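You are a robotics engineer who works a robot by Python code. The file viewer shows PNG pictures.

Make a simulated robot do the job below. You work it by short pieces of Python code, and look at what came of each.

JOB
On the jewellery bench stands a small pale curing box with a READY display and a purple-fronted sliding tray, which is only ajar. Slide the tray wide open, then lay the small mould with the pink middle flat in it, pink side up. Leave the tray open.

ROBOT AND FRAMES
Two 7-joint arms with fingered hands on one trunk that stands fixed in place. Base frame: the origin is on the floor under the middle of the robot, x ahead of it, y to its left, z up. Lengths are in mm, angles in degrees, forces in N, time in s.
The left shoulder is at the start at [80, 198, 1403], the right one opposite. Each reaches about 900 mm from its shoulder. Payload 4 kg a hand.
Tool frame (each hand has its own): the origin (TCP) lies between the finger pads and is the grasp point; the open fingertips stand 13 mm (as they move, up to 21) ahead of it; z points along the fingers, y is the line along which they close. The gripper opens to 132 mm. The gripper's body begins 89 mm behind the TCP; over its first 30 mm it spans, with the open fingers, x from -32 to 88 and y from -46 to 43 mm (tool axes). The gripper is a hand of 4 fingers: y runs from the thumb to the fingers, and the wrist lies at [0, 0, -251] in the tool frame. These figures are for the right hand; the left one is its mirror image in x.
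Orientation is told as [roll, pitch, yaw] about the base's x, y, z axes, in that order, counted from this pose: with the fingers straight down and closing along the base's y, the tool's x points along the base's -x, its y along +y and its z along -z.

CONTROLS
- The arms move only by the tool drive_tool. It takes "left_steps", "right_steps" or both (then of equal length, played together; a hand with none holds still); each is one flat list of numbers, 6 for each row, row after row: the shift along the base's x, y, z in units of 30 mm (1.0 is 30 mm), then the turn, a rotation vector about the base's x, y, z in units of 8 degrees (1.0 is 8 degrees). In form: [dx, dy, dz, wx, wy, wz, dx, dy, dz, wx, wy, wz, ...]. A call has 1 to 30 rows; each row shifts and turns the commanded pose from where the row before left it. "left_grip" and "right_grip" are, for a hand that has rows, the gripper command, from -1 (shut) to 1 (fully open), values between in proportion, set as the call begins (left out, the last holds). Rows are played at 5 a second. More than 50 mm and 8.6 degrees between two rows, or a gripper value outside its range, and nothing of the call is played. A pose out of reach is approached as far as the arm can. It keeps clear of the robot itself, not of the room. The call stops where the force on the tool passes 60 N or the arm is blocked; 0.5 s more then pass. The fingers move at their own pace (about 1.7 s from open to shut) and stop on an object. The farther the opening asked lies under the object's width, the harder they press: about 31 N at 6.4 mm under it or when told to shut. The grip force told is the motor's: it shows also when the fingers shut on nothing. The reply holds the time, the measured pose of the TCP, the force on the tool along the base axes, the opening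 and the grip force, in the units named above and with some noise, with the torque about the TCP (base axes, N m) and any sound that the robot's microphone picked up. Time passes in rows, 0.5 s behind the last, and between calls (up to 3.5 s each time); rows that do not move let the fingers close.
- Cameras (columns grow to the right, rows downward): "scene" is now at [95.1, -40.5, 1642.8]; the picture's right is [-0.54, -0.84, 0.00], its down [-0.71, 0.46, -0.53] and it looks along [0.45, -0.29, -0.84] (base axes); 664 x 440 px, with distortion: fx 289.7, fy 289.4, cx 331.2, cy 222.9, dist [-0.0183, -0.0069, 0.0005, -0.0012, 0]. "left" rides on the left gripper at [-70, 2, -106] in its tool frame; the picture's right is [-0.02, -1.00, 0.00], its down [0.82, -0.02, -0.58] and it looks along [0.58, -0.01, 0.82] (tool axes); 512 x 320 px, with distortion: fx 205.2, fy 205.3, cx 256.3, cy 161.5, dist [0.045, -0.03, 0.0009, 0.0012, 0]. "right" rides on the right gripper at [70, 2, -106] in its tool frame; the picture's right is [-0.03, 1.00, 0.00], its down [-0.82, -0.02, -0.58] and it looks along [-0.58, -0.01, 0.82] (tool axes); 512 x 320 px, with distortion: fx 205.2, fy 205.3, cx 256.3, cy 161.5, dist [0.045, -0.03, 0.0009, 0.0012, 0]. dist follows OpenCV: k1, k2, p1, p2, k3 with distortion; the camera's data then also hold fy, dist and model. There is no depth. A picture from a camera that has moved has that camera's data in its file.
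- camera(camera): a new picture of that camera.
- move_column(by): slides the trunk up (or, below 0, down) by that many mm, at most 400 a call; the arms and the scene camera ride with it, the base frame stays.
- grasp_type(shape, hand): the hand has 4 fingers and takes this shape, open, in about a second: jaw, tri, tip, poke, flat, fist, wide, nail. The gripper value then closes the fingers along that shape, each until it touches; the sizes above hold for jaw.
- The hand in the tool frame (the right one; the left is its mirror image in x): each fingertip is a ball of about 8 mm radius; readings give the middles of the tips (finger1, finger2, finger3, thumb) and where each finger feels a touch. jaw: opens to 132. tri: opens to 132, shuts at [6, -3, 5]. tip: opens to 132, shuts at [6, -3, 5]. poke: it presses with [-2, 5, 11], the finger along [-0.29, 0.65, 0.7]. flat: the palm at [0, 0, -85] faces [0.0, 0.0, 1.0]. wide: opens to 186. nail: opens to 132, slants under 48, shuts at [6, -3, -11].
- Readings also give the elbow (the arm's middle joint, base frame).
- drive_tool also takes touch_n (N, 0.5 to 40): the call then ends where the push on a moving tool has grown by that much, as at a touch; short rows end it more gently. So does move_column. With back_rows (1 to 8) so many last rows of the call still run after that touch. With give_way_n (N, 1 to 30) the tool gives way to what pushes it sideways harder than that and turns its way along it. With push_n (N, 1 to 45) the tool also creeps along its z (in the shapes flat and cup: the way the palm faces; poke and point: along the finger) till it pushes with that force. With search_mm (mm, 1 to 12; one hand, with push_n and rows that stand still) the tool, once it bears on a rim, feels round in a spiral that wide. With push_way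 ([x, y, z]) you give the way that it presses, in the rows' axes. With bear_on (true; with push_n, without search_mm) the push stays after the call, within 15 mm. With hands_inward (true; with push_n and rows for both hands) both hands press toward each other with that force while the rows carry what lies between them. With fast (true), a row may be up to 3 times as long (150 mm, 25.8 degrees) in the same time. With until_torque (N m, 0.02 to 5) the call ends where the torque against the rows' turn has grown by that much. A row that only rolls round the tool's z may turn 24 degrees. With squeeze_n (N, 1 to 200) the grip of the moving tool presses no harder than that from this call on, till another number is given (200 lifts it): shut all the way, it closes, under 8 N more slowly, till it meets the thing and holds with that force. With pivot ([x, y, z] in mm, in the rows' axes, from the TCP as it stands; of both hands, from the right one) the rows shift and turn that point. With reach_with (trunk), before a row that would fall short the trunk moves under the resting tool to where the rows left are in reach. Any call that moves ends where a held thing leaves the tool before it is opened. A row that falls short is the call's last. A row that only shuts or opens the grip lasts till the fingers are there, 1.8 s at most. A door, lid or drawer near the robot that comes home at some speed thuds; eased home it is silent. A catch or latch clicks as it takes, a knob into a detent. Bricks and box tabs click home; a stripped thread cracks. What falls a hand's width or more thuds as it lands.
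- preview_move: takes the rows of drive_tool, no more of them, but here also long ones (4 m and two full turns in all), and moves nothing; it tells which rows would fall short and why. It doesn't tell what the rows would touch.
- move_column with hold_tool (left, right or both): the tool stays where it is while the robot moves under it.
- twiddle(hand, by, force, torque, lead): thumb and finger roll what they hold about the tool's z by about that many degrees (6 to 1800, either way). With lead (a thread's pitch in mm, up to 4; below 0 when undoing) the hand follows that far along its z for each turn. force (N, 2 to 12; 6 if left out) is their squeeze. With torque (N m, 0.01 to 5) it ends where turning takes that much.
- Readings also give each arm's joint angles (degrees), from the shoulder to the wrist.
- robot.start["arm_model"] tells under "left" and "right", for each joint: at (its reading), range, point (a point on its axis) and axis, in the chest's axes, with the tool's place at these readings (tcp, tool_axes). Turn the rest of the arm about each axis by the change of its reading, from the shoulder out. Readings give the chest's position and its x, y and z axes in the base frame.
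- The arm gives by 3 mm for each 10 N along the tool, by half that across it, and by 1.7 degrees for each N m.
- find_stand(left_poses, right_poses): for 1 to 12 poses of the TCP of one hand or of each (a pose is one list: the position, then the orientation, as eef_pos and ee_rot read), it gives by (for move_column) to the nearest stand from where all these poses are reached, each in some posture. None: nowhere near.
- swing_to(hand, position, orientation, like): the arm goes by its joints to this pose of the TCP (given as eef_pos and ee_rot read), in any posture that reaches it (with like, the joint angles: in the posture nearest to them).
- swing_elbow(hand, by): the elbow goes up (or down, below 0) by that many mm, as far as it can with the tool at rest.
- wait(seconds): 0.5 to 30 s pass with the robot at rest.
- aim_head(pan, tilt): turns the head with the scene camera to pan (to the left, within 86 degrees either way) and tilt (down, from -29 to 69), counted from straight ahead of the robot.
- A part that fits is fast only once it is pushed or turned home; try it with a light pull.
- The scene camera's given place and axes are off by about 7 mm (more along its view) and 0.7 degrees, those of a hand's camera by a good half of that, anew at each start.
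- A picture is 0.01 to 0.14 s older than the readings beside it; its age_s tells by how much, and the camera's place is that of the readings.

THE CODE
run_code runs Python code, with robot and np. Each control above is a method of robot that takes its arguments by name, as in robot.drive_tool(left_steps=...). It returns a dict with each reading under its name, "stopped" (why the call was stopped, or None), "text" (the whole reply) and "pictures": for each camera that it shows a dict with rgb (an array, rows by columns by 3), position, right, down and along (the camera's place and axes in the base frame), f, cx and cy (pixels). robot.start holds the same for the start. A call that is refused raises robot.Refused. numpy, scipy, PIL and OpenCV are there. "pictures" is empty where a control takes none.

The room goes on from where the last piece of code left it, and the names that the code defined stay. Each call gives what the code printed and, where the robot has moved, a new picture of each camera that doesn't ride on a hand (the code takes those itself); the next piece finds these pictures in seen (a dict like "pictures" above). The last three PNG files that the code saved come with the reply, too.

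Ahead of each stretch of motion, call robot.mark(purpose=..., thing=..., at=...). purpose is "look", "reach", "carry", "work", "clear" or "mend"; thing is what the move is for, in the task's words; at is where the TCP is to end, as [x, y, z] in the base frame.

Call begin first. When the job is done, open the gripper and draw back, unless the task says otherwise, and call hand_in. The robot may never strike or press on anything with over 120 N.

Request:
begin()

```text
The code runs in /workdir/runs/start0.
clock: 0.0
left_eef_pos: [618.8, 149.6, 1157.5]
left_ee_rot: [0.0, 0.0, 0.0]
left_wrist_force: [0.6, 0.6, 0.2]
left_moment: [-0.01, 0.04, -0.01]
left_gripper_width: 131.9
left_gripper_force: 0.0
left_shape: jaw
left_fingertips: [[-18.3, 74.6, 4.5], [18.1, 73.3, 5.2], [18.8, -73.9, 5.0], [-18.4, -74.4, 4.7]]
left_joint angles: [-5.0, 29.6, 67.8, 17.5, 115.4, 153.3, -149.7]
left_elbow: [322.1, 176.2, 1311.8]
right_eef_pos: [326.6, -209.7, 1056.9]
right_ee_rot: [0.0, 0.1, 0.0]
right_wrist_force: [0.0, 0.5, -0.3]
right_moment: [0.01, 0.01, 0.01]
right_gripper_width: 131.9
right_gripper_force: 0.0
right_shape: jaw
right_fingertips: [[17.7, 73.5, 4.3], [-18.0, 74.1, 5.2], [-18.3, -74.2, 5.1], [18.0, -73.9, 4.3]]
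right_joint angles: [2.8, -64.2, 92.0, 90.2, 106.4, 163.3, 13.5]
right_elbow: [42.5, -197.2, 1202.5]
trunk travel left (down, up): [-812.0, 28.0]
chest position: [1.9, 0.6, 1403.1]
chest axes: [[1.0, -0.0004, -0.002], [0.0004, 1.0, 0.0002], [0.002, -0.0002, 1.0]]
head pan, tilt: [-33.0, 57.6]
at 0 s; pictures: scene
```

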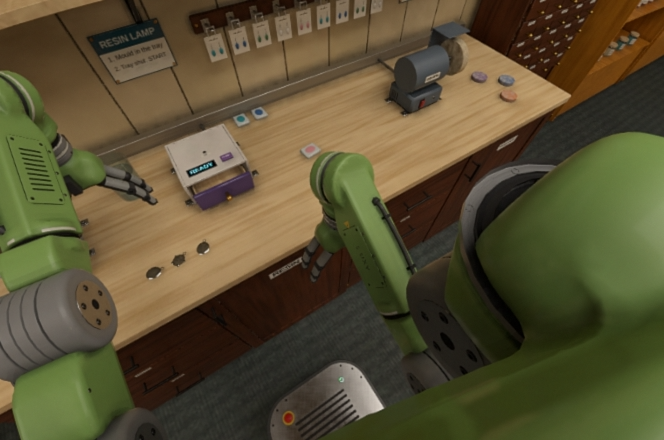

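```python
from PIL import Image
import cv2
print(robot.start.keys())
p=robot.start['pictures']['scene']
print({k:v for k,v in p.items() if k!='rgb'})
def save(pic,name,box=None,s=3):
    im=Image.fromarray(np.asarray(pic['rgb']).astype(np.uint8))
    if box: im=im.crop(box)
    im=im.resize((int(im.width*s),int(im.height*s)),Image.BICUBIC)
    im.save(name)
save(p,'a.png',(140,90,360,240),5)
L=robot.camera(camera='left')['pictures']['left']; R=robot.camera(camera='right')['pictures']['right']
save(L,'l.png',None,2); save(R,'r.png',None,2)
print({k:v for k,v in L.items() if k!='rgb'})
print({k:v for k,v in R.items() if k!='rgb'})
print(robot.start['arm_model'])
```

```text
dict_keys(['stopped', 'text', 'clock', 'left_eef_pos', 'left_ee_rot', 'left_wrist_force', 'left_moment', 'left_gripper_width', 'left_gripper_force', 'left_shape', 'left_fingertips', 'left_joint angles', 'left_elbow', 'right_eef_pos', 'right_ee_rot', 'right_wrist_force', 'right_moment', 'right_gripper_width', 'right_gripper_force', 'right_shape', 'right_fingertips', 'right_joint angles', 'right_elbow', 'trunk travel left (down, up)', 'chest position', 'chest axes', 'head pan, tilt', 'pictures', 'arm_model'])
{'position': array([  95.1,  -40.5, 1642.8]), 'right': array([-0.5444, -0.8388,  0.0009]), 'down': array([-0.7091,  0.4596, -0.5348]), 'along': array([ 0.4482, -0.2918, -0.845 ]), 'f': 289.7, 'cx': 331.2, 'cy': 222.9, 'fy': 289.4, 'dist': array([-0.0183, -0.0069,  0.0005, -0.0012,  0.    ]), 'model': 'radial', 'age_s': 0.122}
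{'position': array([ 686.9,  152.1, 1263.7]), 'right': array([ 2.280e-02, -9.997e-01, -6.000e-04]), 'down': array([-0.8162, -0.019 ,  0.5774]), 'along': array([-0.5773, -0.0127, -0.8165]), 'f': 205.2, 'cx': 256.3, 'cy': 161.5, 'fy': 205.3, 'dist': array([ 0.045 , -0.03  ,  0.0009,  0.0012,  0.    ]), 'model': 'radial', 'age_s': 0.113}
{'position': array([ 259. , -208.8, 1163.6]), 'right': array([2.670e-02, 9.997e-01, 5.000e-04]), 'down': array([ 0.8165, -0.0221,  0.5769]), 'along': array([ 0.5767, -0.015 , -0.8168]), 'f': 205.2, 'cx': 256.3, 'cy': 161.5, 'fy': 205.3, 'dist': array([ 0.045 , -0.03  ,  0.0009,  0.0012,  0.    ]), 'model': 'radial', 'age_s': 0.121}
{'left': {'at': [-4.98, 29.6, 67.78, 17.51, 115.37, 153.33, -149.67], 'range': [[-107.0, 107.0], [-66.0, 124.0], [-26.0, 95.0], [2.0, 147.0], [-164.0, 164.0], [-164.0, 164.0], [-172.0, 172.0]], 'point': [[77.0, 197.8, 100.3], [77.2, 197.8, 0.3], [160.2, 190.5, -145.6], [321.4, 176.5, -88.0], [424.7, 167.5, -79.4], [612.0, 151.1, 8.3], [612.2, 151.1, -61.7]], 'axis': [[-0.002, 0.0002, 1.0], [-0.0869, -0.9962, 0.0], [-0.0869, -0.9962, 0.0], [-0.0869, -0.9962, 0.0], [-0.9028, 0.0787, -0.4227], [-0.7488, 0.4378, 0.4976], [-0.0031, 0.0005, 1.0]], 'slides': [False, False, False, False, False, False, False], 'tcp': [612.8, 151.0, -243.0], 'tool_axes': [[-1.0, 0.0003, -0.0031], [0.0003, 1.0, -0.0005], [0.0031, -0.0005, -1.0]]}, 'right': {'at': [2.84, -64.23, 91.96, 90.22, 106.36, 163.29, 13.54], 'range': [[-107.0, 107.0], [-66.0, 124.0], [-26.0, 95.0], [2.0, 147.0], [-164.0, 164.0], [-164.0, 164.0], [-172.0, 172.0]], 'point': [[77.0, -197.3, 100.4], [77.2, -197.3, 0.3], [-73.7, -189.8, -73.0], [36.5, -195.3, -204.7], [139.5, -200.4, -190.5], [322.3, -209.4, -92.9], [322.5, -209.5, -162.9]], 'axis': [[0.002, -0.0002, -1.0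], [-0.0495, -0.9988, 0.0001], [-0.0495, -0.9988, 0.0001], [-0.0495, -0.9988, 0.0001], [0.8813, -0.0436, 0.4706], [0.8434, 0.2023, -0.4978], [0.0029, -0.0003, -1.0]], 'slides': [False, False, False, False, False, False, False], 'tcp': [323.1, -209.5, -344.2], 'tool_axes': [[-1.0, 0.0004, -0.0029], [0.0004, 1.0, -0.0003], [0.0029, -0.0003, -1.0]]}}
at 0 s; pictures: a.png, l.png, r.png
```

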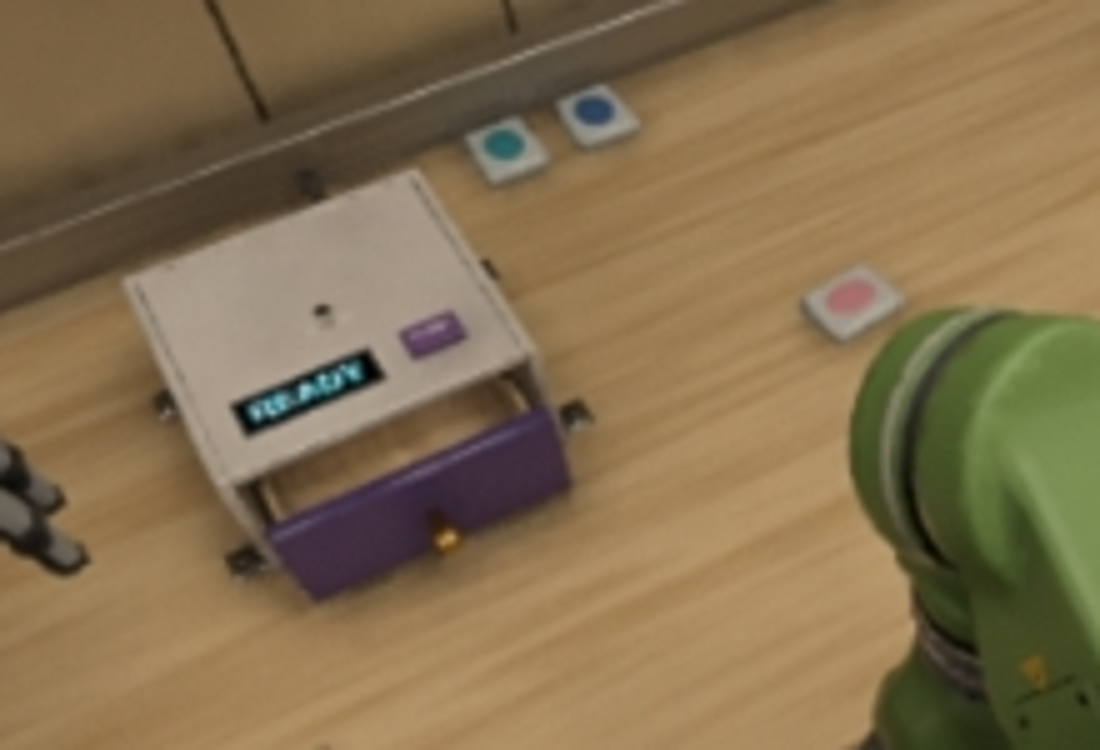

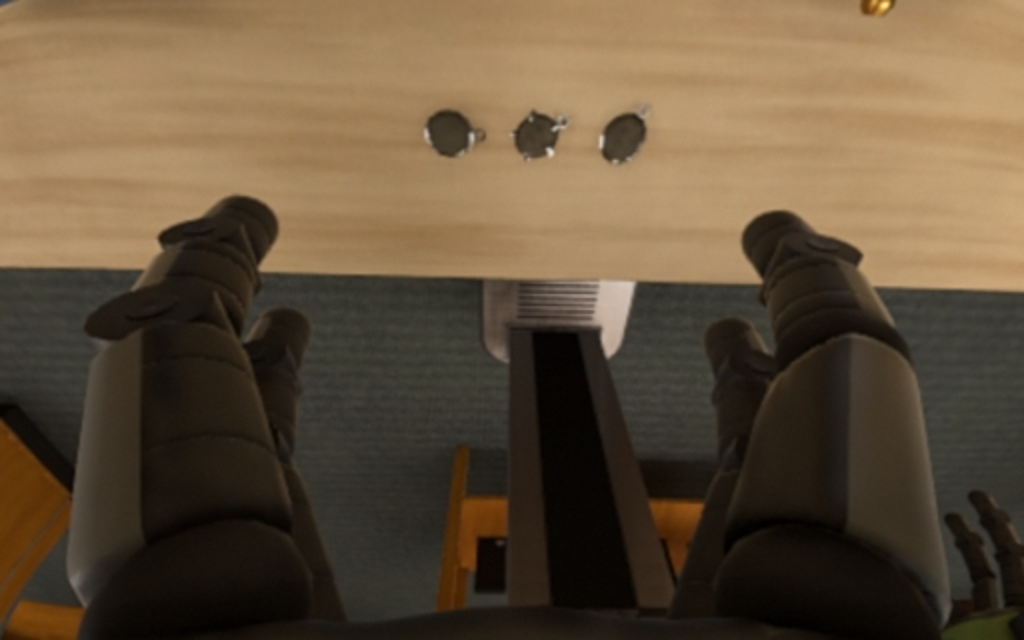

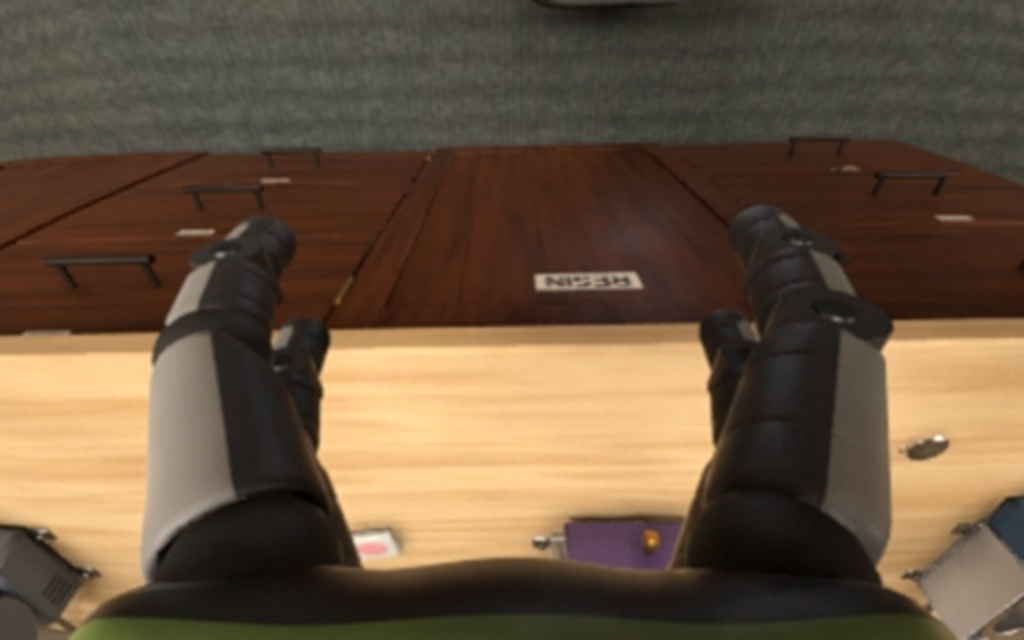

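```python
def ray(pic,u,v):
    K=np.array([[pic['f'],0,pic['cx']],[0,pic.get('fy',pic['f']),pic['cy']],[0,0,1]])
    n=cv2.undistortPoints(np.array([[[u,v]]],float),K,np.array(pic['dist'],float))[0,0]
    d=np.array(pic['right'])*n[0]+np.array(pic['down'])*n[1]+np.array(pic['along'])
    return np.array(pic['position'],float),d/np.linalg.norm(d)
def onz(pic,u,v,z):
    o,d=ray(pic,u,v); return o+d*(z-o[2])/d[2]
def tri(*obs):
    A=np.zeros((3,3));b=np.zeros(3);rs=[ray(*o) for o in obs]
    for o,d in rs:
        M=np.eye(3)-np.outer(d,d);A+=M;b+=M@o
    x=np.linalg.solve(A,b)
    return x.round(1),[round(float(np.linalg.norm(np.cross(x-o,d))),1) for o,d in rs]
def proj(pic,X):
    X=np.atleast_2d(np.array(X,float))-pic['position']
    c=np.stack([X@pic['right'],X@pic['down'],X@pic['along']],1)
    K=np.array([[pic['f'],0,pic['cx']],[0,pic.get('fy',pic['f']),pic['cy']],[0,0,1]])
    return cv2.projectPoints(c,np.zeros(3),np.zeros(3),K,np.array(pic['dist'],float))[0][:,0]
S0=p;L0=L;R0=R
def zs(u,v,box=(140,90),s=5): return (box[0]+u/s-0.5,box[1]+v/s-0.5)
def z2(u,v): return (u/2-0.5,v/2-0.5)
print('knob',tri((S0,*zs(447,538)),(R0,*z2(651,540))),tri((S0,*zs(447,538)),(R0,*z2(651,540)),(L0,*z2(877,3))))
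for a,b in [((154,272.5),(449,133)),((179,260),(536,136)),((203,247.5),(623,137))]:
    print(tri((S0,*a),(L0,*z2(*b))))
print('mould',tri((S0,*zs(851,296)),(R0,*z2(373,549))))
print('front corner',tri((S0,*zs(570,487)),(R0,*z2(566,521))))
save(S0,'a.png',(0,130,330,330),4)
save(R0,'r.png',(150,230,400,310),5)
```

```text
knob (array([725.8, -71. , 925.8]), [2.7, 2.7]) (array([709.7, -73.3, 937.3]), [6.2, 4.6, 2.7])
(array([618.7, 201.8, 899.8]), [1.6, 1.6])
(array([618.2, 131.3, 899.8]), [1.4, 1.4])
(array([618.9,  60.3, 900.1]), [1.5, 1.5])
mould (array([ 810.9, -410. ,  887.4]), [1.3, 1.3])
front corner (array([ 757.8, -159. ,  885.1]), [2.3, 2.3])
at 0 s; pictures: a.png, r.png
```

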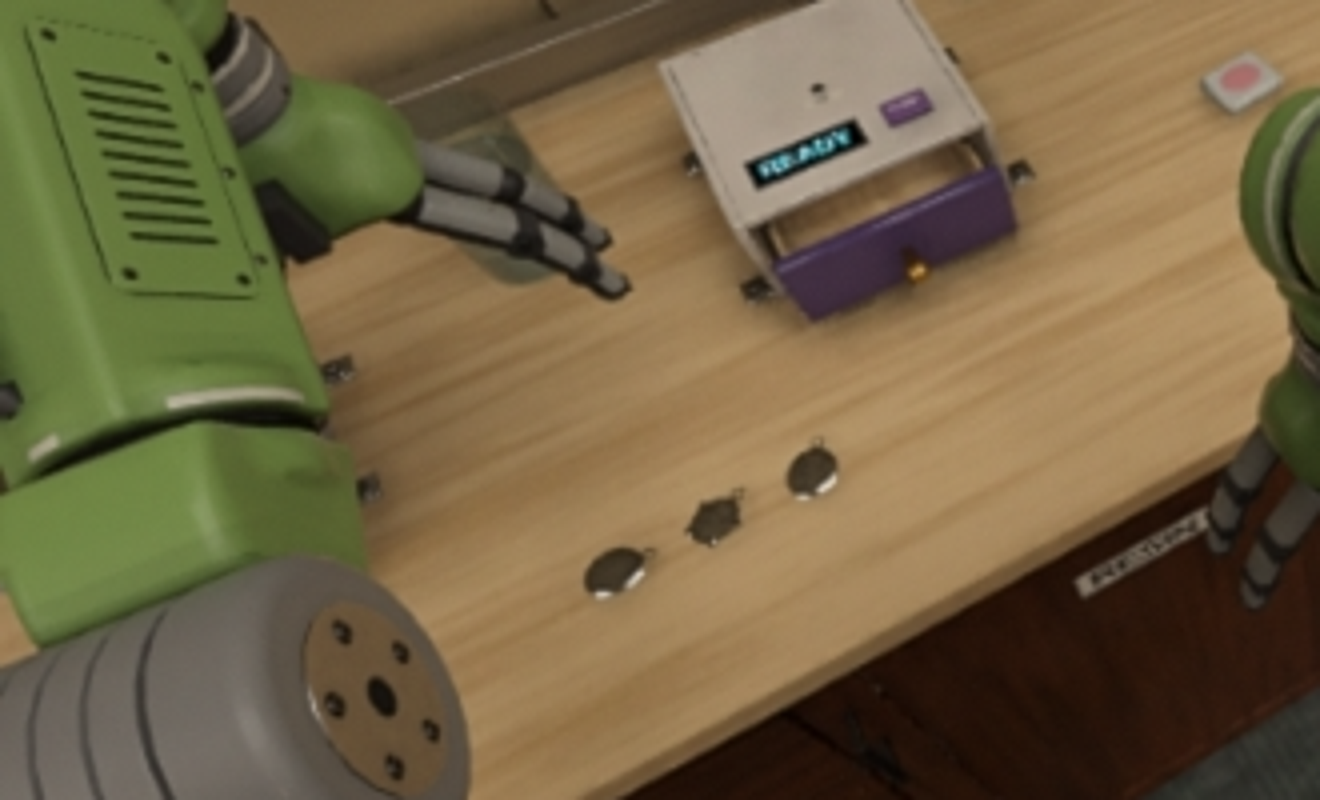

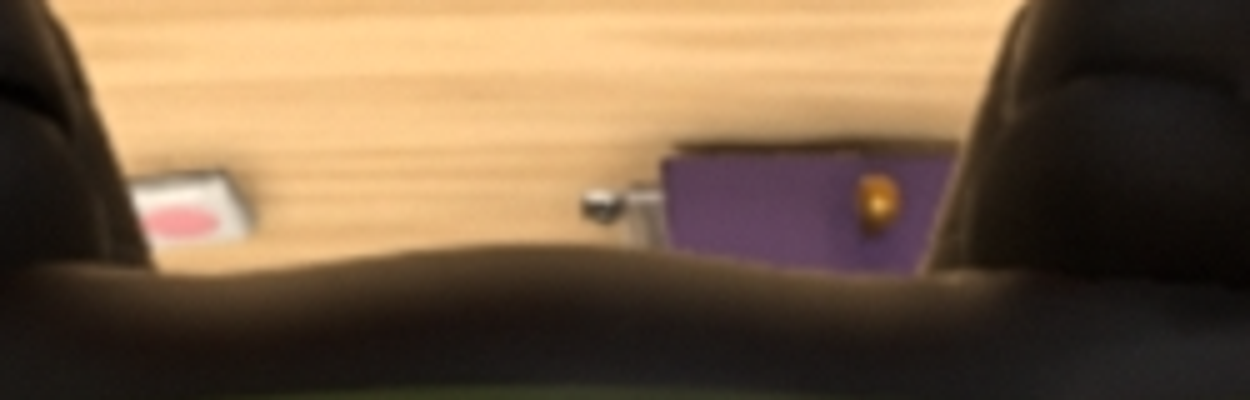

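```python
for n,uv in dict(fl_b=(317,600),fr_b=(570,487),brFL=(245,563),brFR=(577,413),brBL=(165,405),brBR=(488,268)).items():
    print(n,onz(S0,*zs(*uv),900).round(1))
for z in (960,970,980,990):
    print(z,[ (n,onz(S0,*zs(*uv),z).round(0)) for n,uv in dict(fl_t=(270,530),fr_t=(545,408),tFL=(222,483),tFR=(535,352),tBL=(125,280),tBR=(415,168)).items()])
for z in (900,905,910):
    print(z,[onz(S0,*zs(*uv),z).round(0) for uv in [(801,298),(862,265),(904,297),(841,335),(851,296)]])
for z in (925,935,945): print(onz(S0,*zs(447,538),z),onz(R0,*z2(651,540),z),onz(L0,*z2(877,3),z))
print('edge',onz(L0,*z2(100,268),898),onz(L0,*z2(900,288),898),onz(R0,*z2(400,345),898),onz(R0,*z2(650,342),898),onz(S0,200,301,898))
print(robot.start['text'])
```

```text
fl_b [749.5  13.1 900. ]
fr_b [ 746.4 -158.7  900. ]
brFL [802.6  41.9 900. ]
brFR [ 803.5 -190.3  900. ]
brBL [966.2  45.2 900. ]
brBR [ 970.3 -195.9  900. ]
960 [('fl_t', array([761.,  15., 960.])), ('fr_t', array([ 761., -163.,  960.])), ('tFL', array([813.,  28., 960.])), ('tFR', array([ 810., -178.,  960.])), ('tBL', array([1025.,   28.,  960.])), ('tBR', array([1025., -180.,  960.]))]
970 [('fl_t', array([752.,  14., 970.])), ('fr_t', array([ 751., -161.,  970.])), ('tFL', array([802.,  27., 970.])), ('tFR', array([ 799., -176.,  970.])), ('tBL', array([1011.,   27.,  970.])), ('tBR', array([1012., -178.,  970.]))]
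980 [('fl_t', array([742.,  13., 980.])), ('fr_t', array([ 742., -159.,  980.])), ('tFL', array([792.,  26., 980.])), ('tFR', array([ 789., -174.,  980.])), ('tBL', array([997.,  26., 980.])), ('tBR', array([ 998., -176.,  980.]))]
990 [('fl_t', array([732.,  12., 990.])), ('fr_t', array([ 732., -158.,  990.])), ('tFL', array([781.,  25., 990.])), ('tFR', array([ 778., -172.,  990.])), ('tBL', array([984.,  25., 990.])), ('tBR', array([ 984., -174.,  990.]))]
900 [array([ 817., -374.,  900.]), array([ 823., -429.,  900.]), array([ 777., -437.,  900.]), array([ 769., -379.,  900.]), array([ 799., -405.,  900.])]
905 [array([ 812., -372.,  905.]), array([ 818., -426.,  905.]), array([ 773., -434.,  905.]), array([ 765., -377.,  905.]), array([ 794., -403.,  905.])]
910 [array([ 807., -369.,  910.]), array([ 813., -423.,  910.]), array([ 768., -432.,  910.]), array([ 760., -375.,  910.]), array([ 790., -400.,  910.])]
[728.79805839 -73.15189631 925.        ] [723.90346936 -69.12545455 925.        ] [707.81063349 -82.27046967 925.        ]
[719.96972099 -72.69700782 935.        ] [704.41883108 -74.97937515 935.        ] [707.19325429 -75.35076286 935.        ]
[711.14138359 -72.24211932 945.        ] [684.9341928  -80.83329575 945.        ] [706.57587509 -68.43105605 945.        ]
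edge [486.7904959  555.51750005 898.        ] [ 482.21685182 -241.82038198  898.        ] [ 465.02799424 -307.33316831  898.        ] [ 467.38859977 -103.32103602  898.        ] [473.81624514 120.40525766 898.        ]
clock: 0.0
left_eef_pos: [618.8, 149.6, 1157.5]
left_ee_rot: [0.0, 0.0, 0.0]
left_wrist_force: [0.6, 0.6, 0.2]
left_moment: [-0.01, 0.04, -0.01]
left_gripper_width: 131.9
left_gripper_force: 0.0
left_shape: jaw
left_fingertips: [[-18.3, 74.6, 4.5], [18.1, 73.3, 5.2], [18.8, -73.9, 5.0], [-18.4, -74.4, 4.7]]
left_joint angles: [-5.0, 29.6, 67.8, 17.5, 115.4, 153.3, -149.7]
left_elbow: [322.1, 176.2, 1311.8]
right_eef_pos: [326.6, -209.7, 1056.9]
right_ee_rot: [0.0, 0.1, 0.0]
right_wrist_force: [0.0, 0.5, -0.3]
right_moment: [0.01, 0.01, 0.01]
right_gripper_width: 131.9
right_gripper_force: 0.0
right_shape: jaw
right_fingertips: [[17.7, 73.5, 4.3], [-18.0, 74.1, 5.2], [-18.3, -74.2, 5.1], [18.0, -73.9, 4.3]]
right_joint angles: [2.8, -64.2, 92.0, 90.2, 106.4, 163.3, 13.5]
right_elbow: [42.5, -197.2, 1202.5]
trunk travel left (down, up): [-812.0, 28.0]
chest position: [1.9, 0.6, 1403.1]
chest axes: [[1.0, -0.0004, -0.002], [0.0004, 1.0, 0.0002], [0.002, -0.0002, 1.0]]
head pan, tilt: [-33.0, 57.6]
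at 0 s; pictures: none, as the robot has not moved
```

```python
for a in (0,15,20,25,28,30,35,40,45):
    try:
        r=robot.find_stand(right_poses=[[793,-402,908,0,-a,6]])
        print(a,{k:v for k,v in r.items() if k in('text','by')})
    except Exception as e: print(a,e)
for a in (20,30,45,60):
    for h in ('left','right'):
        r=robot.find_stand(**{h+'_poses':[[728,-73,937,0,-a,0],[570,-73,937,0,-a,0]]})
        print(h,a,r['text'])
```

```text
0 {'text': 'by: None', 'by': None}
15 {'text': 'by: None', 'by': None}
20 {'text': 'by: None', 'by': None}
25 {'text': 'by: None', 'by': None}
28 {'text': 'by: None', 'by': None}
30 {'text': 'by: None', 'by': None}
35 {'text': 'by: -300.0', 'by': -300.0}
40 {'text': 'by: -300.0', 'by': -300.0}
45 {'text': 'by: -300.0', 'by': -300.0}
left 20 by: None
right 20 by: -200.0
left 30 by: -200.0
right 30 by: -200.0
left 45 by: -200.0
right 45 by: -100.0
left 60 by: -300.0
right 60 by: -100.0
at 0 s; pictures: scene
```

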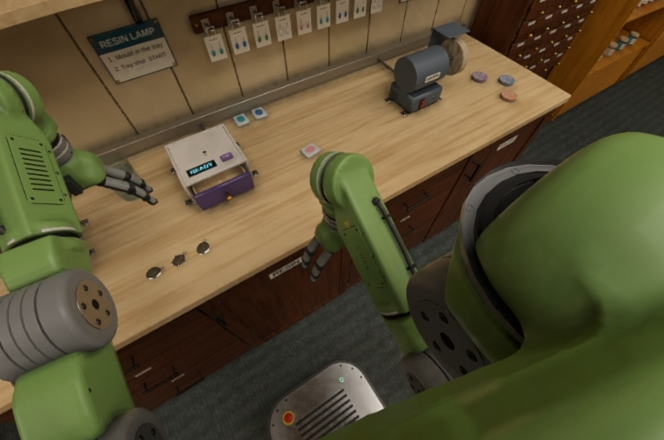

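```python
from scipy.spatial.transform import Rotation as Rot, Slerp
from scipy.optimize import least_squares
AM=robot.start['arm_model']
RB=np.diag([-1.,1,-1])
def Rof(rpy): return Rot.from_euler('xyz',rpy,degrees=True).as_matrix()@RB
def rpyof(R): return Rot.from_matrix(R@RB.T).as_euler('xyz',degrees=True)
def fk(h,q,chest):
    m=AM[h];Rm=np.eye(3);t=np.zeros(3);pts=[]
    for i in range(7):
        p=np.array(m['point'][i]);a=np.array(m['axis'][i]);a=a/np.linalg.norm(a)
        pts.append(Rm@p+t+chest)
        Ri=Rot.from_rotvec(a*np.radians(q[i]-m['at'][i])).as_matrix()
        t=t+Rm@(p-Ri@p);Rm=Rm@Ri
    return Rm@np.array(m['tcp'])+t+chest,Rm@np.array(m['tool_axes']).T,np.array(pts)
def ik(h,pos,rpy,dz,q0=None):
    m=AM[h];rg=np.array(m['range']);q0=np.array(m['at'] if q0 is None else q0,float)
    ch=np.array([5.9,0,1401.3+dz]);Rt=Rof(rpy)
    def f(q):
        p,R,_=fk(h,q,ch)
        return np.r_[p-pos,Rot.from_matrix(R@Rt.T).as_rotvec()*300,(q-q0)*0.003]
    s=least_squares(f,np.clip(q0,rg[:,0]+2.1,rg[:,1]-2.1),bounds=(rg[:,0]+2,rg[:,1]-2))
    return s.x.round(0),round(float(np.linalg.norm(s.fun[:6])),1),fk(h,s.x,ch)[2].round(0)
for dz in (-150,-200,-250,-280,-300):
    q,e,P=ik('left',[619,150,1157],[0,0,0],dz);print('left',dz,q,e)
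    for a in (28,31,34,37,40):
        q,e,P=ik('right',[793,-402,908],[0,-a,6],dz);print('   ',a,q,e,P[3])
for a in (31,32,33,34,35,37):
    print(a,robot.find_stand(right_poses=[[793,-402,908,0,-a,6]])['text'], robot.find_stand(left_poses=[[619,150,1157,0,0,0]],right_poses=[[793,-402,908,0,-a,6]])['text'])
```

```text
left -150 [  -5.   51.   67.    4.  108.  162. -157.] 37.1
    28 [ 19.  66. -12.  47. 162.  90.  39.] 21.3 [ 377. -297. 1113.]
    31 [ 19.  63. -12.  53. 162.  90.  40.] 26.1 [ 369. -294. 1095.]
    34 [ 19.  60. -12.  59. 162.  90.  40.] 32.2 [ 361. -291. 1080.]
    37 [ 18.  57. -12.  63. 162.  90.  41.] 39.2 [ 354. -287. 1067.]
    40 [ 18.  55. -12.  67. 162.  88.  43.] 46.7 [ 347. -283. 1055.]
left -200 [  -5.  109.   -2.    4.  108.  162. -157.] 53.1
    28 [ 20.  70. -12.  47. 162.  95.  36.] 8.7 [ 385. -305. 1088.]
    31 [ 20.  67. -12.  54. 162.  96.  37.] 13.2 [ 377. -302. 1067.]
    34 [ 20.  63. -12.  60. 162.  96.  37.] 19.2 [ 369. -299. 1049.]
    37 [ 19.  60. -12.  65. 162.  96.  38.] 26.2 [ 362. -296. 1034.]
    40 [ 19.  58. -12.  69. 162.  95.  39.] 33.9 [ 355. -292. 1021.]
left -250 [  -5.  122.  -13.    4.  108.  162. -157.] 36.3
    28 [ 20.  70.   0.  36. 162.  98.  35.] 0.0 [ 392. -310. 1074.]
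    31 [ 20.  72. -12.  52. 162. 101.  34.] 1.9 [ 385. -310. 1045.]
    34 [ 21.  68. -12.  59. 162. 101.  35.] 7.5 [ 378. -308. 1024.]
    37 [ 20.  65. -12.  65. 162. 101.  35.] 14.3 [ 371. -304. 1007.]
    40 [ 20.  62. -12.  70. 162. 101.  36.] 21.9 [ 365. -301.  992.]
left -280 [  -5.  122.  -10.    4.  108.  162. -157.] 30.7
    28 [ 20.  70.  11.  27. 162.  99.  35.] 0.0 [ 392. -311. 1072.]
    31 [ 21.  66.   8.  38. 162. 101.  34.] 0.0 [ 387. -311. 1042.]
    34 [ 21.  71. -12.  58. 162. 104.  34.] 1.2 [ 383. -312. 1012.]
    37 [ 21.  68. -12.  64. 162. 104.  34.] 7.8 [ 377. -310.  993.]
    40 [ 21.  65. -12.  69. 162. 104.  35.] 15.2 [ 371. -306.  977.]
left -300 [  -5.  122.   -8.    4.  108.  162. -157.] 31.6
    28 [ 20.  72.  10.  27. 161. 101.  34.] 0.0 [ 394. -311. 1063.]
    31 [ 21.  66.  15.  31. 162. 101.  34.] 0.0 [ 387. -311. 1042.]
    34 [ 21.  65.   5.  46. 162. 104.  33.] 0.0 [ 384. -313. 1009.]
    37 [ 21.  70. -12.  63. 162. 106.  33.] 3.8 [ 380. -313.  985.]
    40 [ 21.  67. -12.  69. 162. 105.  34.] 11.0 [ 375. -310.  968.]
31 by: None by: None
32 by: None by: None
33 by: None by: None
34 by: -300.0 by: None
35 by: -300.0 by: None
37 by: -300.0 by: None
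at 0 s; pictures: scene
```

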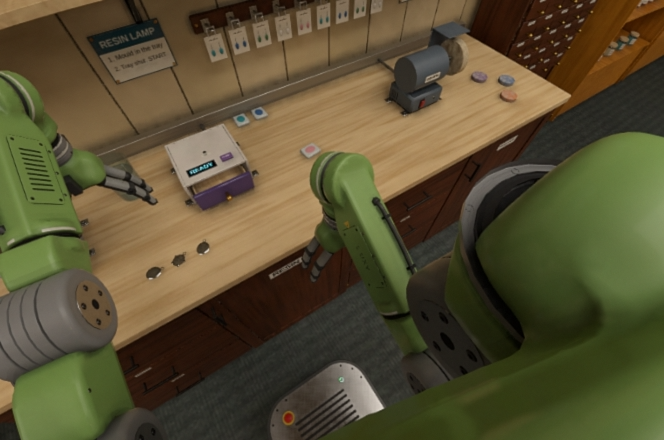

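```python
robot.mark(purpose='reach',thing='knob of the sliding tray',at=[718,-73,937])
r=robot.grasp_type(shape='tip',hand='right');print(r['text'])
cur=r
def rows(p0,R0_,p1,R1,n=None,vmax=40,wmax=7.5,ease=False):
    p0=np.array(p0,float);p1=np.array(p1,float)
    rv=Rot.from_matrix(R1@R0_.T).as_rotvec(degrees=True)
    if n is None: n=max(1,int(np.ceil(max(np.linalg.norm(p1-p0)/vmax,np.linalg.norm(rv)/wmax))))
    t=np.linspace(0,1,n+1)
    if ease: t=0.5*t+0.5*(3*t**2-2*t**3)
    return [list(np.r_[(p1-p0)*d/30,rv*d/8]) for d in np.diff(t)]
def flat(rw): return [float(x) for r_ in rw for x in r_]
rw=rows(r['right_eef_pos'],Rof(r['right_ee_rot']),[600,-76,1020],Rof([0,-35,0]))
print(robot.preview_move(right_steps=flat(rw))['text'])
q0=r['right_joint angles']
for dz in (0,-140,-280):
  for pos in ([600,-76,1020],[718,-73,937],[570,-73,937]):
    for a in (30,40,50):
        q,e,P=ik('right',pos,[0,-a,0],dz,[-10,30,40,60,130,130,20]);print(dz,pos,a,q,e,P[2],P[3])
for yaw in (0,45,70,90):
    q,e,P=ik('right',[690,-73,920],[0,-30,yaw],-280,[-10,30,40,60,130,130,20]);print('place',yaw,q,e,P[2],P[3])
save(robot.camera(camera='right')['pictures']['right'],'r.png',None,2)
```

```text
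clock: 0.9
left_eef_pos: [616.6, 151.6, 1157.3]
left_ee_rot: [0.0, 0.1, 0.0]
left_wrist_force: [0.4, 0.2, 0.5]
left_moment: [0.01, -0.02, -0.01]
left_gripper_width: 131.9
left_gripper_force: 0.1
left_shape: jaw
left_fingertips: [[-18.3, 74.6, 4.5], [18.1, 73.3, 5.2], [18.8, -73.9, 5.0], [-18.4, -74.4, 4.7]]
left_joint angles: [-4.9, 29.6, 67.9, 17.3, 115.3, 153.4, -149.8]
left_elbow: [322.1, 176.2, 1311.8]
right_eef_pos: [326.7, -209.7, 1056.8]
right_ee_rot: [0.0, 0.1, 0.0]
right_wrist_force: [-1.1, 0.2, 0.2]
right_moment: [-0.02, -0.01, -0.02]
right_gripper_width: 131.9
right_gripper_force: 0.0
right_shape: tip
right_fingertips: [[17.7, 73.5, 4.3], [-18.0, 74.1, 5.2], [-18.3, -74.2, 5.1], [18.0, -73.9, 4.3]]
right_joint angles: [2.9, -64.2, 92.1, 90.1, 106.3, 163.3, 13.5]
right_elbow: [39.4, -197.6, 1196.6]
trunk travel left (down, up): [-812.0, 28.0]
chest position: [1.8, 0.7, 1403.1]
chest axes: [[1.0, 0.0001, -0.0019], [-0.0001, 1.0, 0.0001], [0.0019, -0.0001, 1.0]]
head pan, tilt: [-33.0, 57.6]
every row is in reach
right fingertips at the last pose, as now bent (base frame): [[588.0, -2.0, 1006.0], [617.0, -2.0, 1027.0], [617.0, -150.0, 1027.0], [588.0, -150.0, 1006.0]]
0 [600, -76, 1020] 30 [-17.   2.  31.  88. 135. 112.  68.] 0.0 [  90. -195. 1234.] [ 206. -159. 1113.]
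0 [600, -76, 1020] 40 [-19.  -4.  28.  95. 138.  97.  77.] 0.0 [  73. -201. 1234.] [ 169. -168. 1096.]
0 [600, -76, 1020] 50 [-21.  -9.  25.  99. 140.  80.  87.] 0.0 [  59. -206. 1236.] [ 135. -178. 1084.]
0 [718, -73, 937] 30 [-14.  27.  16.  54. 150.  80.  82.] 0.0 [ 157. -179. 1252.] [ 294. -146. 1153.]
0 [718, -73, 937] 40 [-15.  19.  17.  61. 150.  69.  88.] 0.0 [ 136. -183. 1243.] [ 259. -151. 1127.]
0 [718, -73, 937] 50 [-16.  14.  15.  66. 149.  55.  97.] 0.0 [ 121. -187. 1238.] [ 230. -156. 1109.]
0 [570, -73, 937] 30 [-19.  -4.  25.  88. 141.  96.  79.] 0.0 [  71. -201. 1234.] [ 160. -171. 1090.]
0 [570, -73, 937] 40 [-21. -10.  23.  93. 143.  81.  89.] 0.0 [  57. -207. 1236.] [ 125. -182. 1081.]
0 [570, -73, 937] 50 [-23. -14.  19.  95. 141.  65. 100.] 0.0 [  47. -213. 1238.] [  95. -192. 1075.]
-140 [600, -76, 1020] 30 [-17.   8.  47.  84. 115. 142.  46.] 0.0 [ 106. -190. 1095.] [ 258. -143. 1030.]
-140 [600, -76, 1020] 40 [-19.   4.  40.  97. 122. 128.  56.] 0.0 [  94. -194. 1094.] [ 230. -148.  999.]
-140 [600, -76, 1020] 50 [-21.  -1.  35. 106. 128. 111.  67.] 0.0 [  80. -199. 1094.] [ 195. -156.  974.]
-140 [718, -73, 937] 30 [-14.  28.  26.  63. 139. 107.  68.] 0.0 [ 160. -179. 1114.] [ 313. -141. 1045.]
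-140 [718, -73, 937] 40 [-15.  20.  27.  72. 142.  95.  74.] 0.0 [ 138. -183. 1104.] [ 281. -146. 1015.]
-140 [718, -73, 937] 50 [-16.  13.  26.  78. 144.  82.  82.] 0.0 [ 120. -187. 1098.] [ 249. -151.  990.]
-140 [570, -73, 937] 30 [-19.  -0.  37.  94. 125. 128.  59.] 0.0 [  83. -198. 1094.] [ 205. -156.  981.]
-140 [570, -73, 937] 40 [-21.  -6.  32. 103. 130. 112.  69.] 0.0 [  68. -203. 1094.] [ 169. -165.  961.]
-140 [570, -73, 937] 50 [-23. -11.  28. 109. 134.  95.  80.] 0.0 [  54. -210. 1097.] [ 131. -177.  947.]
-280 [600, -76, 1020] 30 [-17.  14.  79.  52. 102. 158.  32.] 0.0 [ 123. -185.  959.] [ 281. -136. 1006.]
-280 [600, -76, 1020] 40 [-19.  11.  67.  75. 104. 151.  36.] 0.0 [ 114. -187.  957.] [ 277. -131.  957.]
-280 [600, -76, 1020] 50 [-20.  10.  53.  94. 110. 139.  45.] 0.0 [ 111. -187.  956.] [ 267. -129.  914.]
-280 [718, -73, 937] 30 [-14.  38.  34.  60. 126. 130.  53.] 0.0 [ 184. -173.  990.] [ 351. -132.  974.]
-280 [718, -73, 937] 40 [-15.  29.  35.  71. 130. 119.  60.] 0.0 [ 163. -176.  976.] [ 325. -134.  937.]
-280 [718, -73, 937] 50 [-16.  22.  34.  80. 135. 106.  67.] 0.0 [ 144. -180.  966.] [ 298. -137.  903.]
-280 [570, -73, 937] 30 [-19.   1.  68.  75. 104. 154.  37.] 0.0 [  87. -196.  954.] [ 248. -141.  928.]
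-280 [570, -73, 937] 40 [-21.   1.  53.  95. 109. 144.  44.] 0.0 [  87. -196.  954.] [ 235. -140.  885.]
-280 [570, -73, 937] 50 [-23.  -1.  42. 109. 117. 128.  56.] 0.0 [  82. -198.  954.] [ 209. -144.  851.]
place 0 [-14.  30.  38.  66. 123. 133.  51.] 0.0 [ 165. -176.  977.] [ 330. -134.  949.]
place 45 [ -4.  34.  39.  58. 150. 135.   8.] 0.0 [ 176. -191.  982.] [ 347. -179.  966.]
place 70 [ -1.  44.  34.  45. 156. 140. -20.] 0.0 [ 200. -196. 1001.] [ 371. -194. 1002.]
place 90 [  0.  58.  26.  30. 156. 143. -44.] 0.0 [ 225. -198. 1032.] [ 396. -198. 1049.]
at 1 s; pictures: scene, r.png
```

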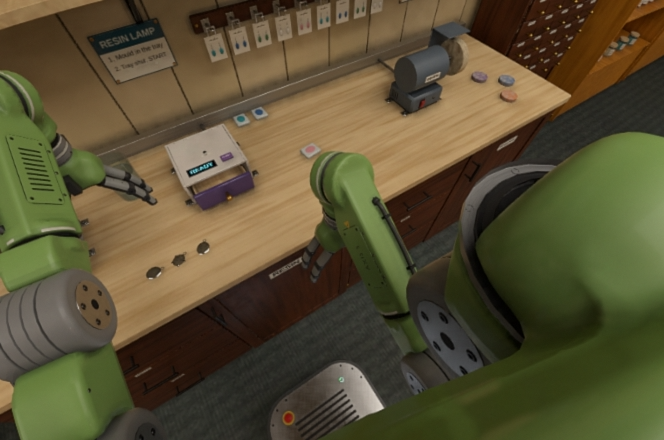

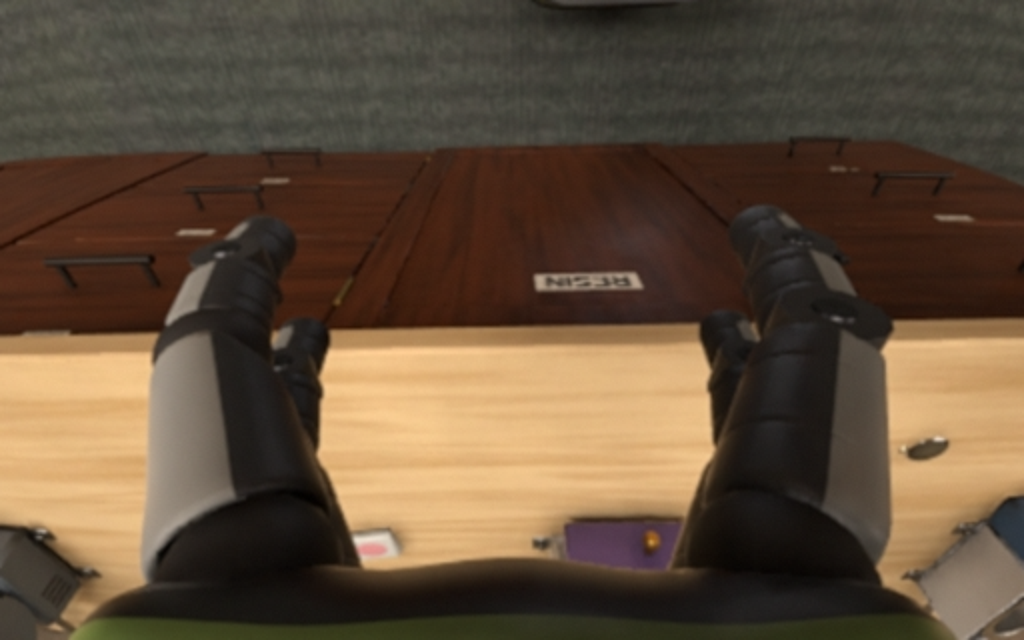

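```python
def brief(r):
    for k in ('stopped','clock','right_eef_pos','right_ee_rot','right_wrist_force','right_moment','right_gripper_width','right_gripper_force','right_fingertips','right_joint angles','right_elbow','left_eef_pos','chest position'):
        print(k,r.get(k))
    known=set(robot.start.keys())
    for k in r:
        if k not in known: print('*',k,r[k])
def g(w): return w/66-1
rw=rows(cur['right_eef_pos'],Rof(cur['right_ee_rot']),[645,-74,985],Rof([0,-35,0]),n=11,ease=True)
cur=robot.drive_tool(right_steps=flat(rw),right_grip=g(50));print(cur['text'])
R1=robot.camera(camera='right')['pictures']['right'];save(R1,'r.png',None,2.5)
```

```text
clock: 4.2
left_eef_pos: [618.9, 150.6, 1156.7]
left_ee_rot: [0.0, 0.1, 0.0]
left_wrist_force: [-0.1, -0.5, -0.7]
left_moment: [0.01, -0.01, 0.03]
left_gripper_width: 131.9
left_gripper_force: 0.1
left_shape: jaw
left_fingertips: [[-18.3, 74.6, 4.5], [18.1, 73.3, 5.2], [18.8, -73.9, 5.0], [-18.4, -74.4, 4.7]]
left_joint angles: [-5.0, 30.2, 68.9, 16.1, 114.6, 154.2, -150.4]
left_elbow: [323.5, 177.2, 1312.7]
right_eef_pos: [644.0, -73.4, 986.1]
right_ee_rot: [0.0, -34.8, -0.1]
right_wrist_force: [0.1, 0.8, -0.4]
right_moment: [0.06, 0.01, -0.02]
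right_gripper_width: 49.0
right_gripper_force: 0.0
right_shape: tip
right_fingertips: [[17.9, 32.5, 4.6], [-18.7, 32.8, 5.2], [-17.7, -33.8, 5.5], [17.5, -32.2, 5.2]]
right_joint angles: [-16.6, 1.6, 36.6, 72.8, 142.7, 92.4, 78.4]
right_elbow: [208.3, -157.9, 1118.3]
right joints allow a turn about the tool's z of: [90.0, -260.0]
trunk travel left (down, up): [-812.0, 28.0]
chest position: [4.5, 1.7, 1395.8]
chest axes: [[1.0, 0.0, -0.0031], [0.0, 1.0, -0.0002], [0.0031, 0.0002, 1.0]]
head pan, tilt: [-33.0, 57.6]
at 4 s; pictures: scene, r.png
```

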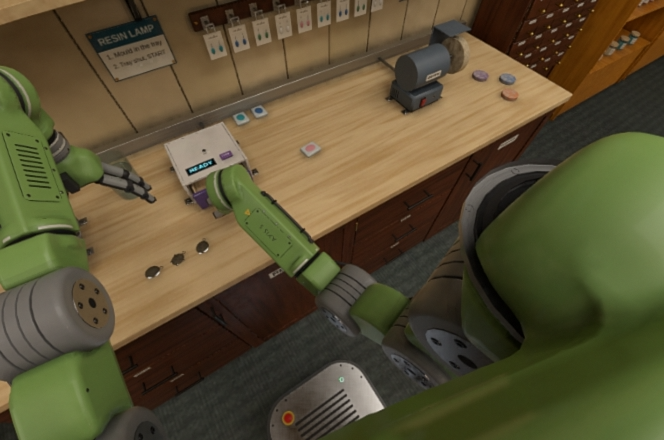

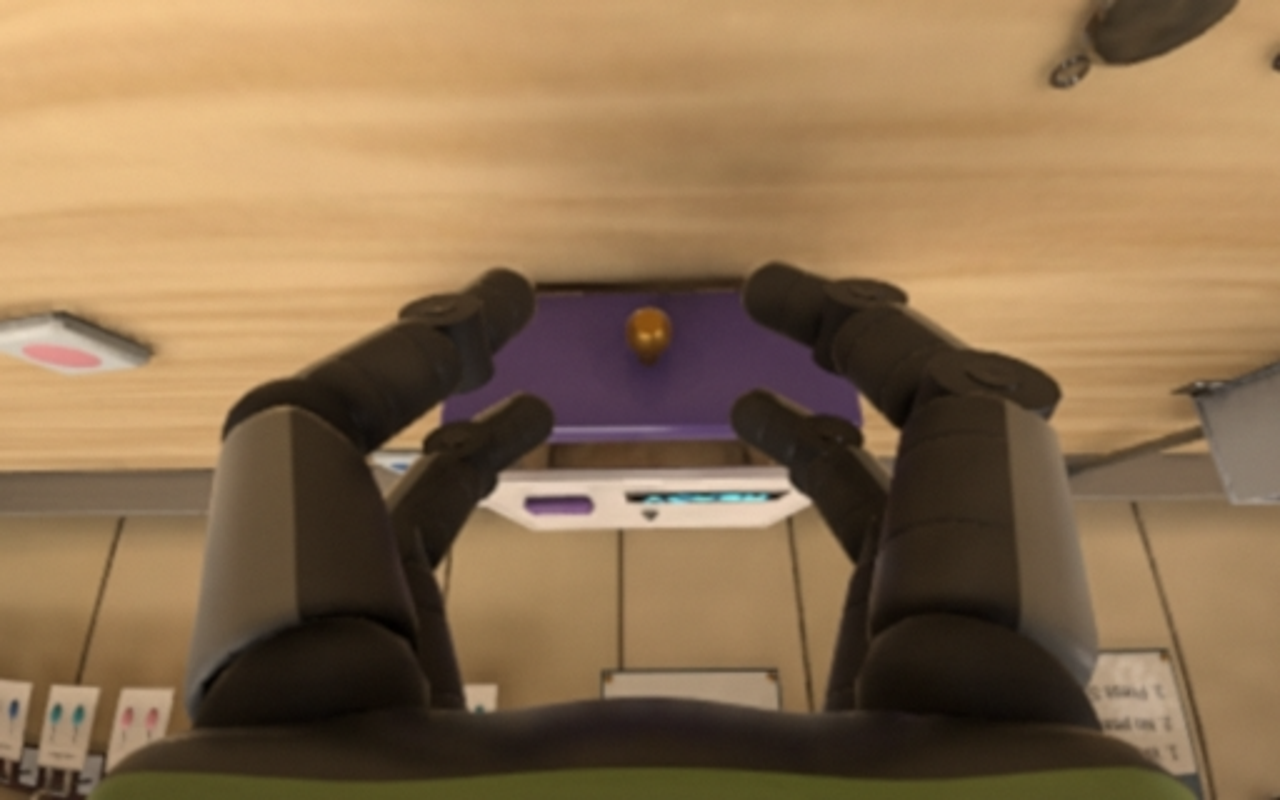

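```python
S1=seen['scene']
L1=robot.camera(camera='left')['pictures']['left']
def avg(cam,n=5):
    ps=[robot.camera(camera=cam)['pictures'][cam] for _ in range(n)]
    o=dict(ps[-1]);o['rgb']=np.mean([p['rgb'].astype(float) for p in ps],0)
    for k in('position','right','down','along'): o[k]=np.mean([p[k] for p in ps],0)
    return o
R1=avg('right');L1=avg('left')
save(R1,'r.png',(170,100,350,220),7)
save(L1,'l.png',(400,0,480,40),12)
save(R1,'m.png',(0,110,80,165),12)
```

```text
at 4 s; pictures: r.png, l.png, m.png
```

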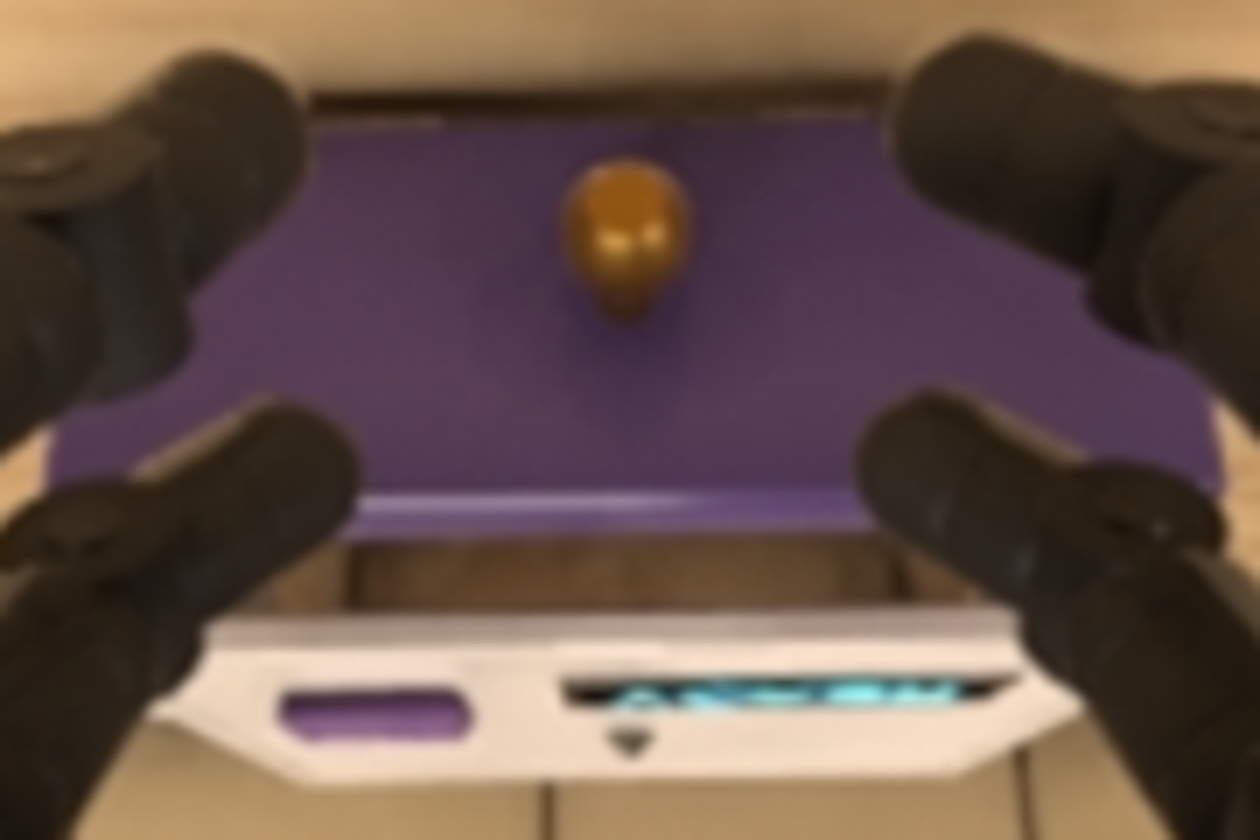

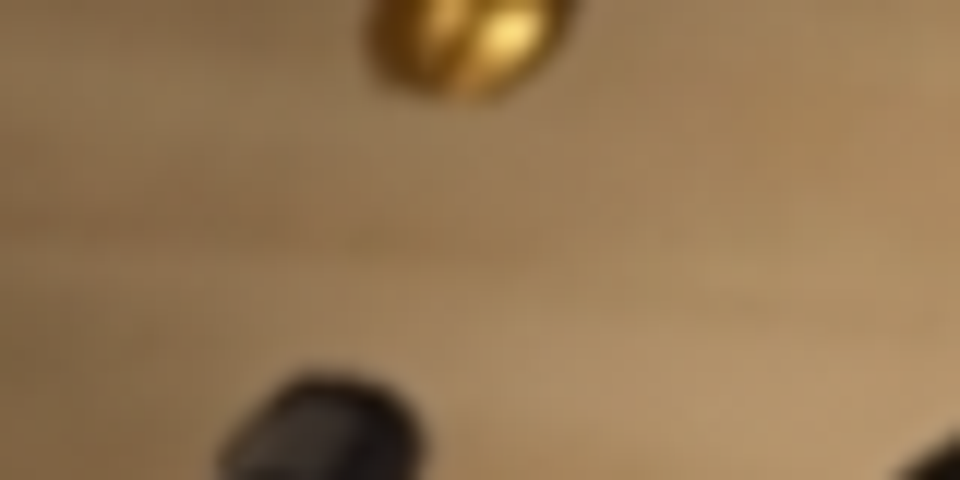

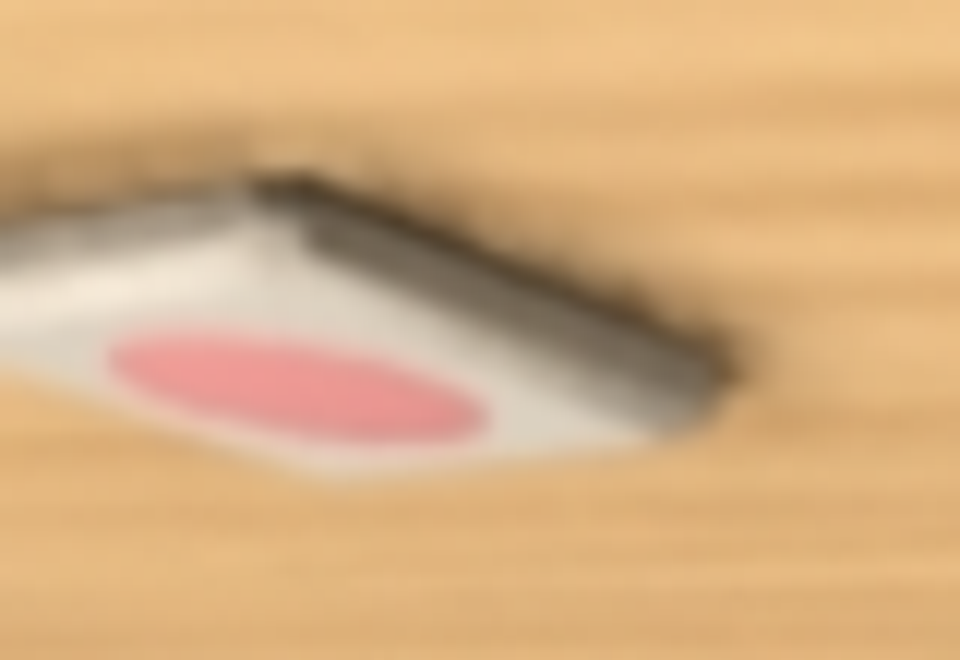

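```python
zr=lambda u,v: zs(u,v,(170,100),7)
zl=lambda u,v: zs(u,v,(400,0),12)
zm=lambda u,v: zs(u,v,(0,110),12)
kR=(R1,*zr(627,226));kL=(L1,*zl(472,5));kS=(S0,*zs(447,537));kR0=(R0,*zs(878,200,(150,230),5))
print('knob',tri(kR,kL),tri(kR,kS),tri(kR,kR0),tri(kR,kL,kS,kR0))
o,d=ray(R1,*zr(627,226));print(o,d)
for x in (705,715,725): print(o+d*(x-o[0])/d[0])
def onx(pic,u,v,x):
    o,d=ray(pic,u,v);return (o+d*(x-o[0])/d[0]).round(1)
for x in (735,745,755):
    print(x,'stem top',onx(R1,*zr(627,325),x),'bottom',onx(R1,*zr(627,118),x),'top',onx(R1,*zr(627,500),x),'r',onx(R1,*zr(48,490),x),'l',onx(R1,*zr(1224,480),x))
print('panel TR',tri((R1,*zr(48,505)),(S0,*zs(545,410))),'TL',tri((R1,*zr(1224,490)),(S0,*zs(270,532))))
print('vent',tri((R1,*zr(630,742)),(S0,*zs(322,312))),'btn',tri((R1,*zr(375,728)),(S0,*zs(433,331))))
print('box back R',tri((R1,*zr(305,783)),(S0,*zs(415,168))),'L',tri((R1,*zr(960,775)),(S0,*zs(125,280))))
print('mould',tri((R1,*zm(298,385)),(S0,*zs(851,296))))
print('pend',tri((R1,1071/2.5-.5,71/2.5-.5),(L0,*z2(644,110))))
for z in (897,900): print('m bottom',onz(R1,*zm(300,180),z),onz(R1,*zm(740,372),z))
for z in (905,910,915): print('m top',onz(R1,*zm(262,235),z),onz(R1,*zm(665,440),z),onz(R1,*zm(335,487),z),onz(R1,*zm(298,385),z))
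# check fingertips projection
Rt=Rof(cur['right_ee_rot'])
print((proj(R1,[np.array(cur['right_eef_pos'])+Rt@np.array(t) for t in cur['right_fingertips']])+.5-[170,100])*7)
```

```text
knob (array([708.4, -73.3, 937.2]), [1.3, 1.3]) (array([729.2, -72.9, 925.3]), [0.5, 0.5]) (array([713.7, -72.3, 931.8]), [1.5, 1.5]) (array([711. , -73.3, 936.5]), [1.6, 2.7, 6.3, 4.3])
[ 525.7  -72.  1033.9] [ 0.88213383 -0.00160863 -0.47099609]
[705.         -72.32696495 938.16668279]
[715.         -72.34520059 932.82740129]
[725.         -72.36343622 927.4881198 ]
735 stem top [735.  -72.7 939.8] bottom [735.  -72.  901.8] top [735.  -73.2 968.9] r [ 735.  -162.1  965.4] l [735.   16.5 967.6]
745 stem top [745.  -72.7 935.3] bottom [745.  -72.  895.5] top [745.  -73.3 965.8] r [ 745.  -166.4  962.1] l [745.   20.7 964.4]
755 stem top [755.  -72.8 930.8] bottom [755.  -72.  889.2] top [755.  -73.3 962.7] r [ 755.  -170.7  958.8] l [755.   25.  961.2]
panel TR (array([ 752.5, -165. ,  964.1]), [4.2, 4.2]) TL (array([749.6,  18.1, 966.8]), [4.3, 4.3])
vent (array([892.5, -73.8, 983.6]), [0.8, 0.8]) btn (array([ 831.7, -126.8,  988.2]), [1.1, 1.1])
box back R (array([ 996.3, -177.9,  980.7]), [1.9, 1.9]) L (array([994.3,  27.1, 981.7]), [1.6, 1.6])
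mould (array([ 786.3, -402.7,  906.4]), [5.3, 5.3])
pend (array([636.5,  48.4, 895.7]), [1.2, 1.2])
m bottom [ 747.82654358 -369.22714434  897.        ] [ 795.35634237 -363.52321092  897.        ]
m bottom [ 742.95890566 -362.71376646  900.        ] [ 789.44714568 -357.13482792  900.        ]
m top [ 745.15356126 -367.57340307  905.        ] [ 797.24318046 -372.27494665  905.        ] [ 808.30767849 -427.65087863  905.        ] [ 779.46030121 -401.11098744  905.        ]
m top [ 736.6410104  -356.10818184  910.        ] [ 786.7100858  -360.62735369  910.        ] [ 797.34539461 -413.85526658  910.        ] [ 769.61700015 -388.34485139  910.        ]
m top [ 728.12845953 -344.64296062  915.        ] [ 776.17699113 -348.97976072  915.        ] [ 786.38311072 -400.05965453  915.        ] [ 759.77369909 -375.57871534  915.        ]
[[1001.58482374  162.46014069]
 [ 953.66496021  503.63610117]
 [ 280.04837573  506.76113953]
 [ 232.40108804  182.05321336]]
at 4 s; pictures: none, as the robot has not moved
```

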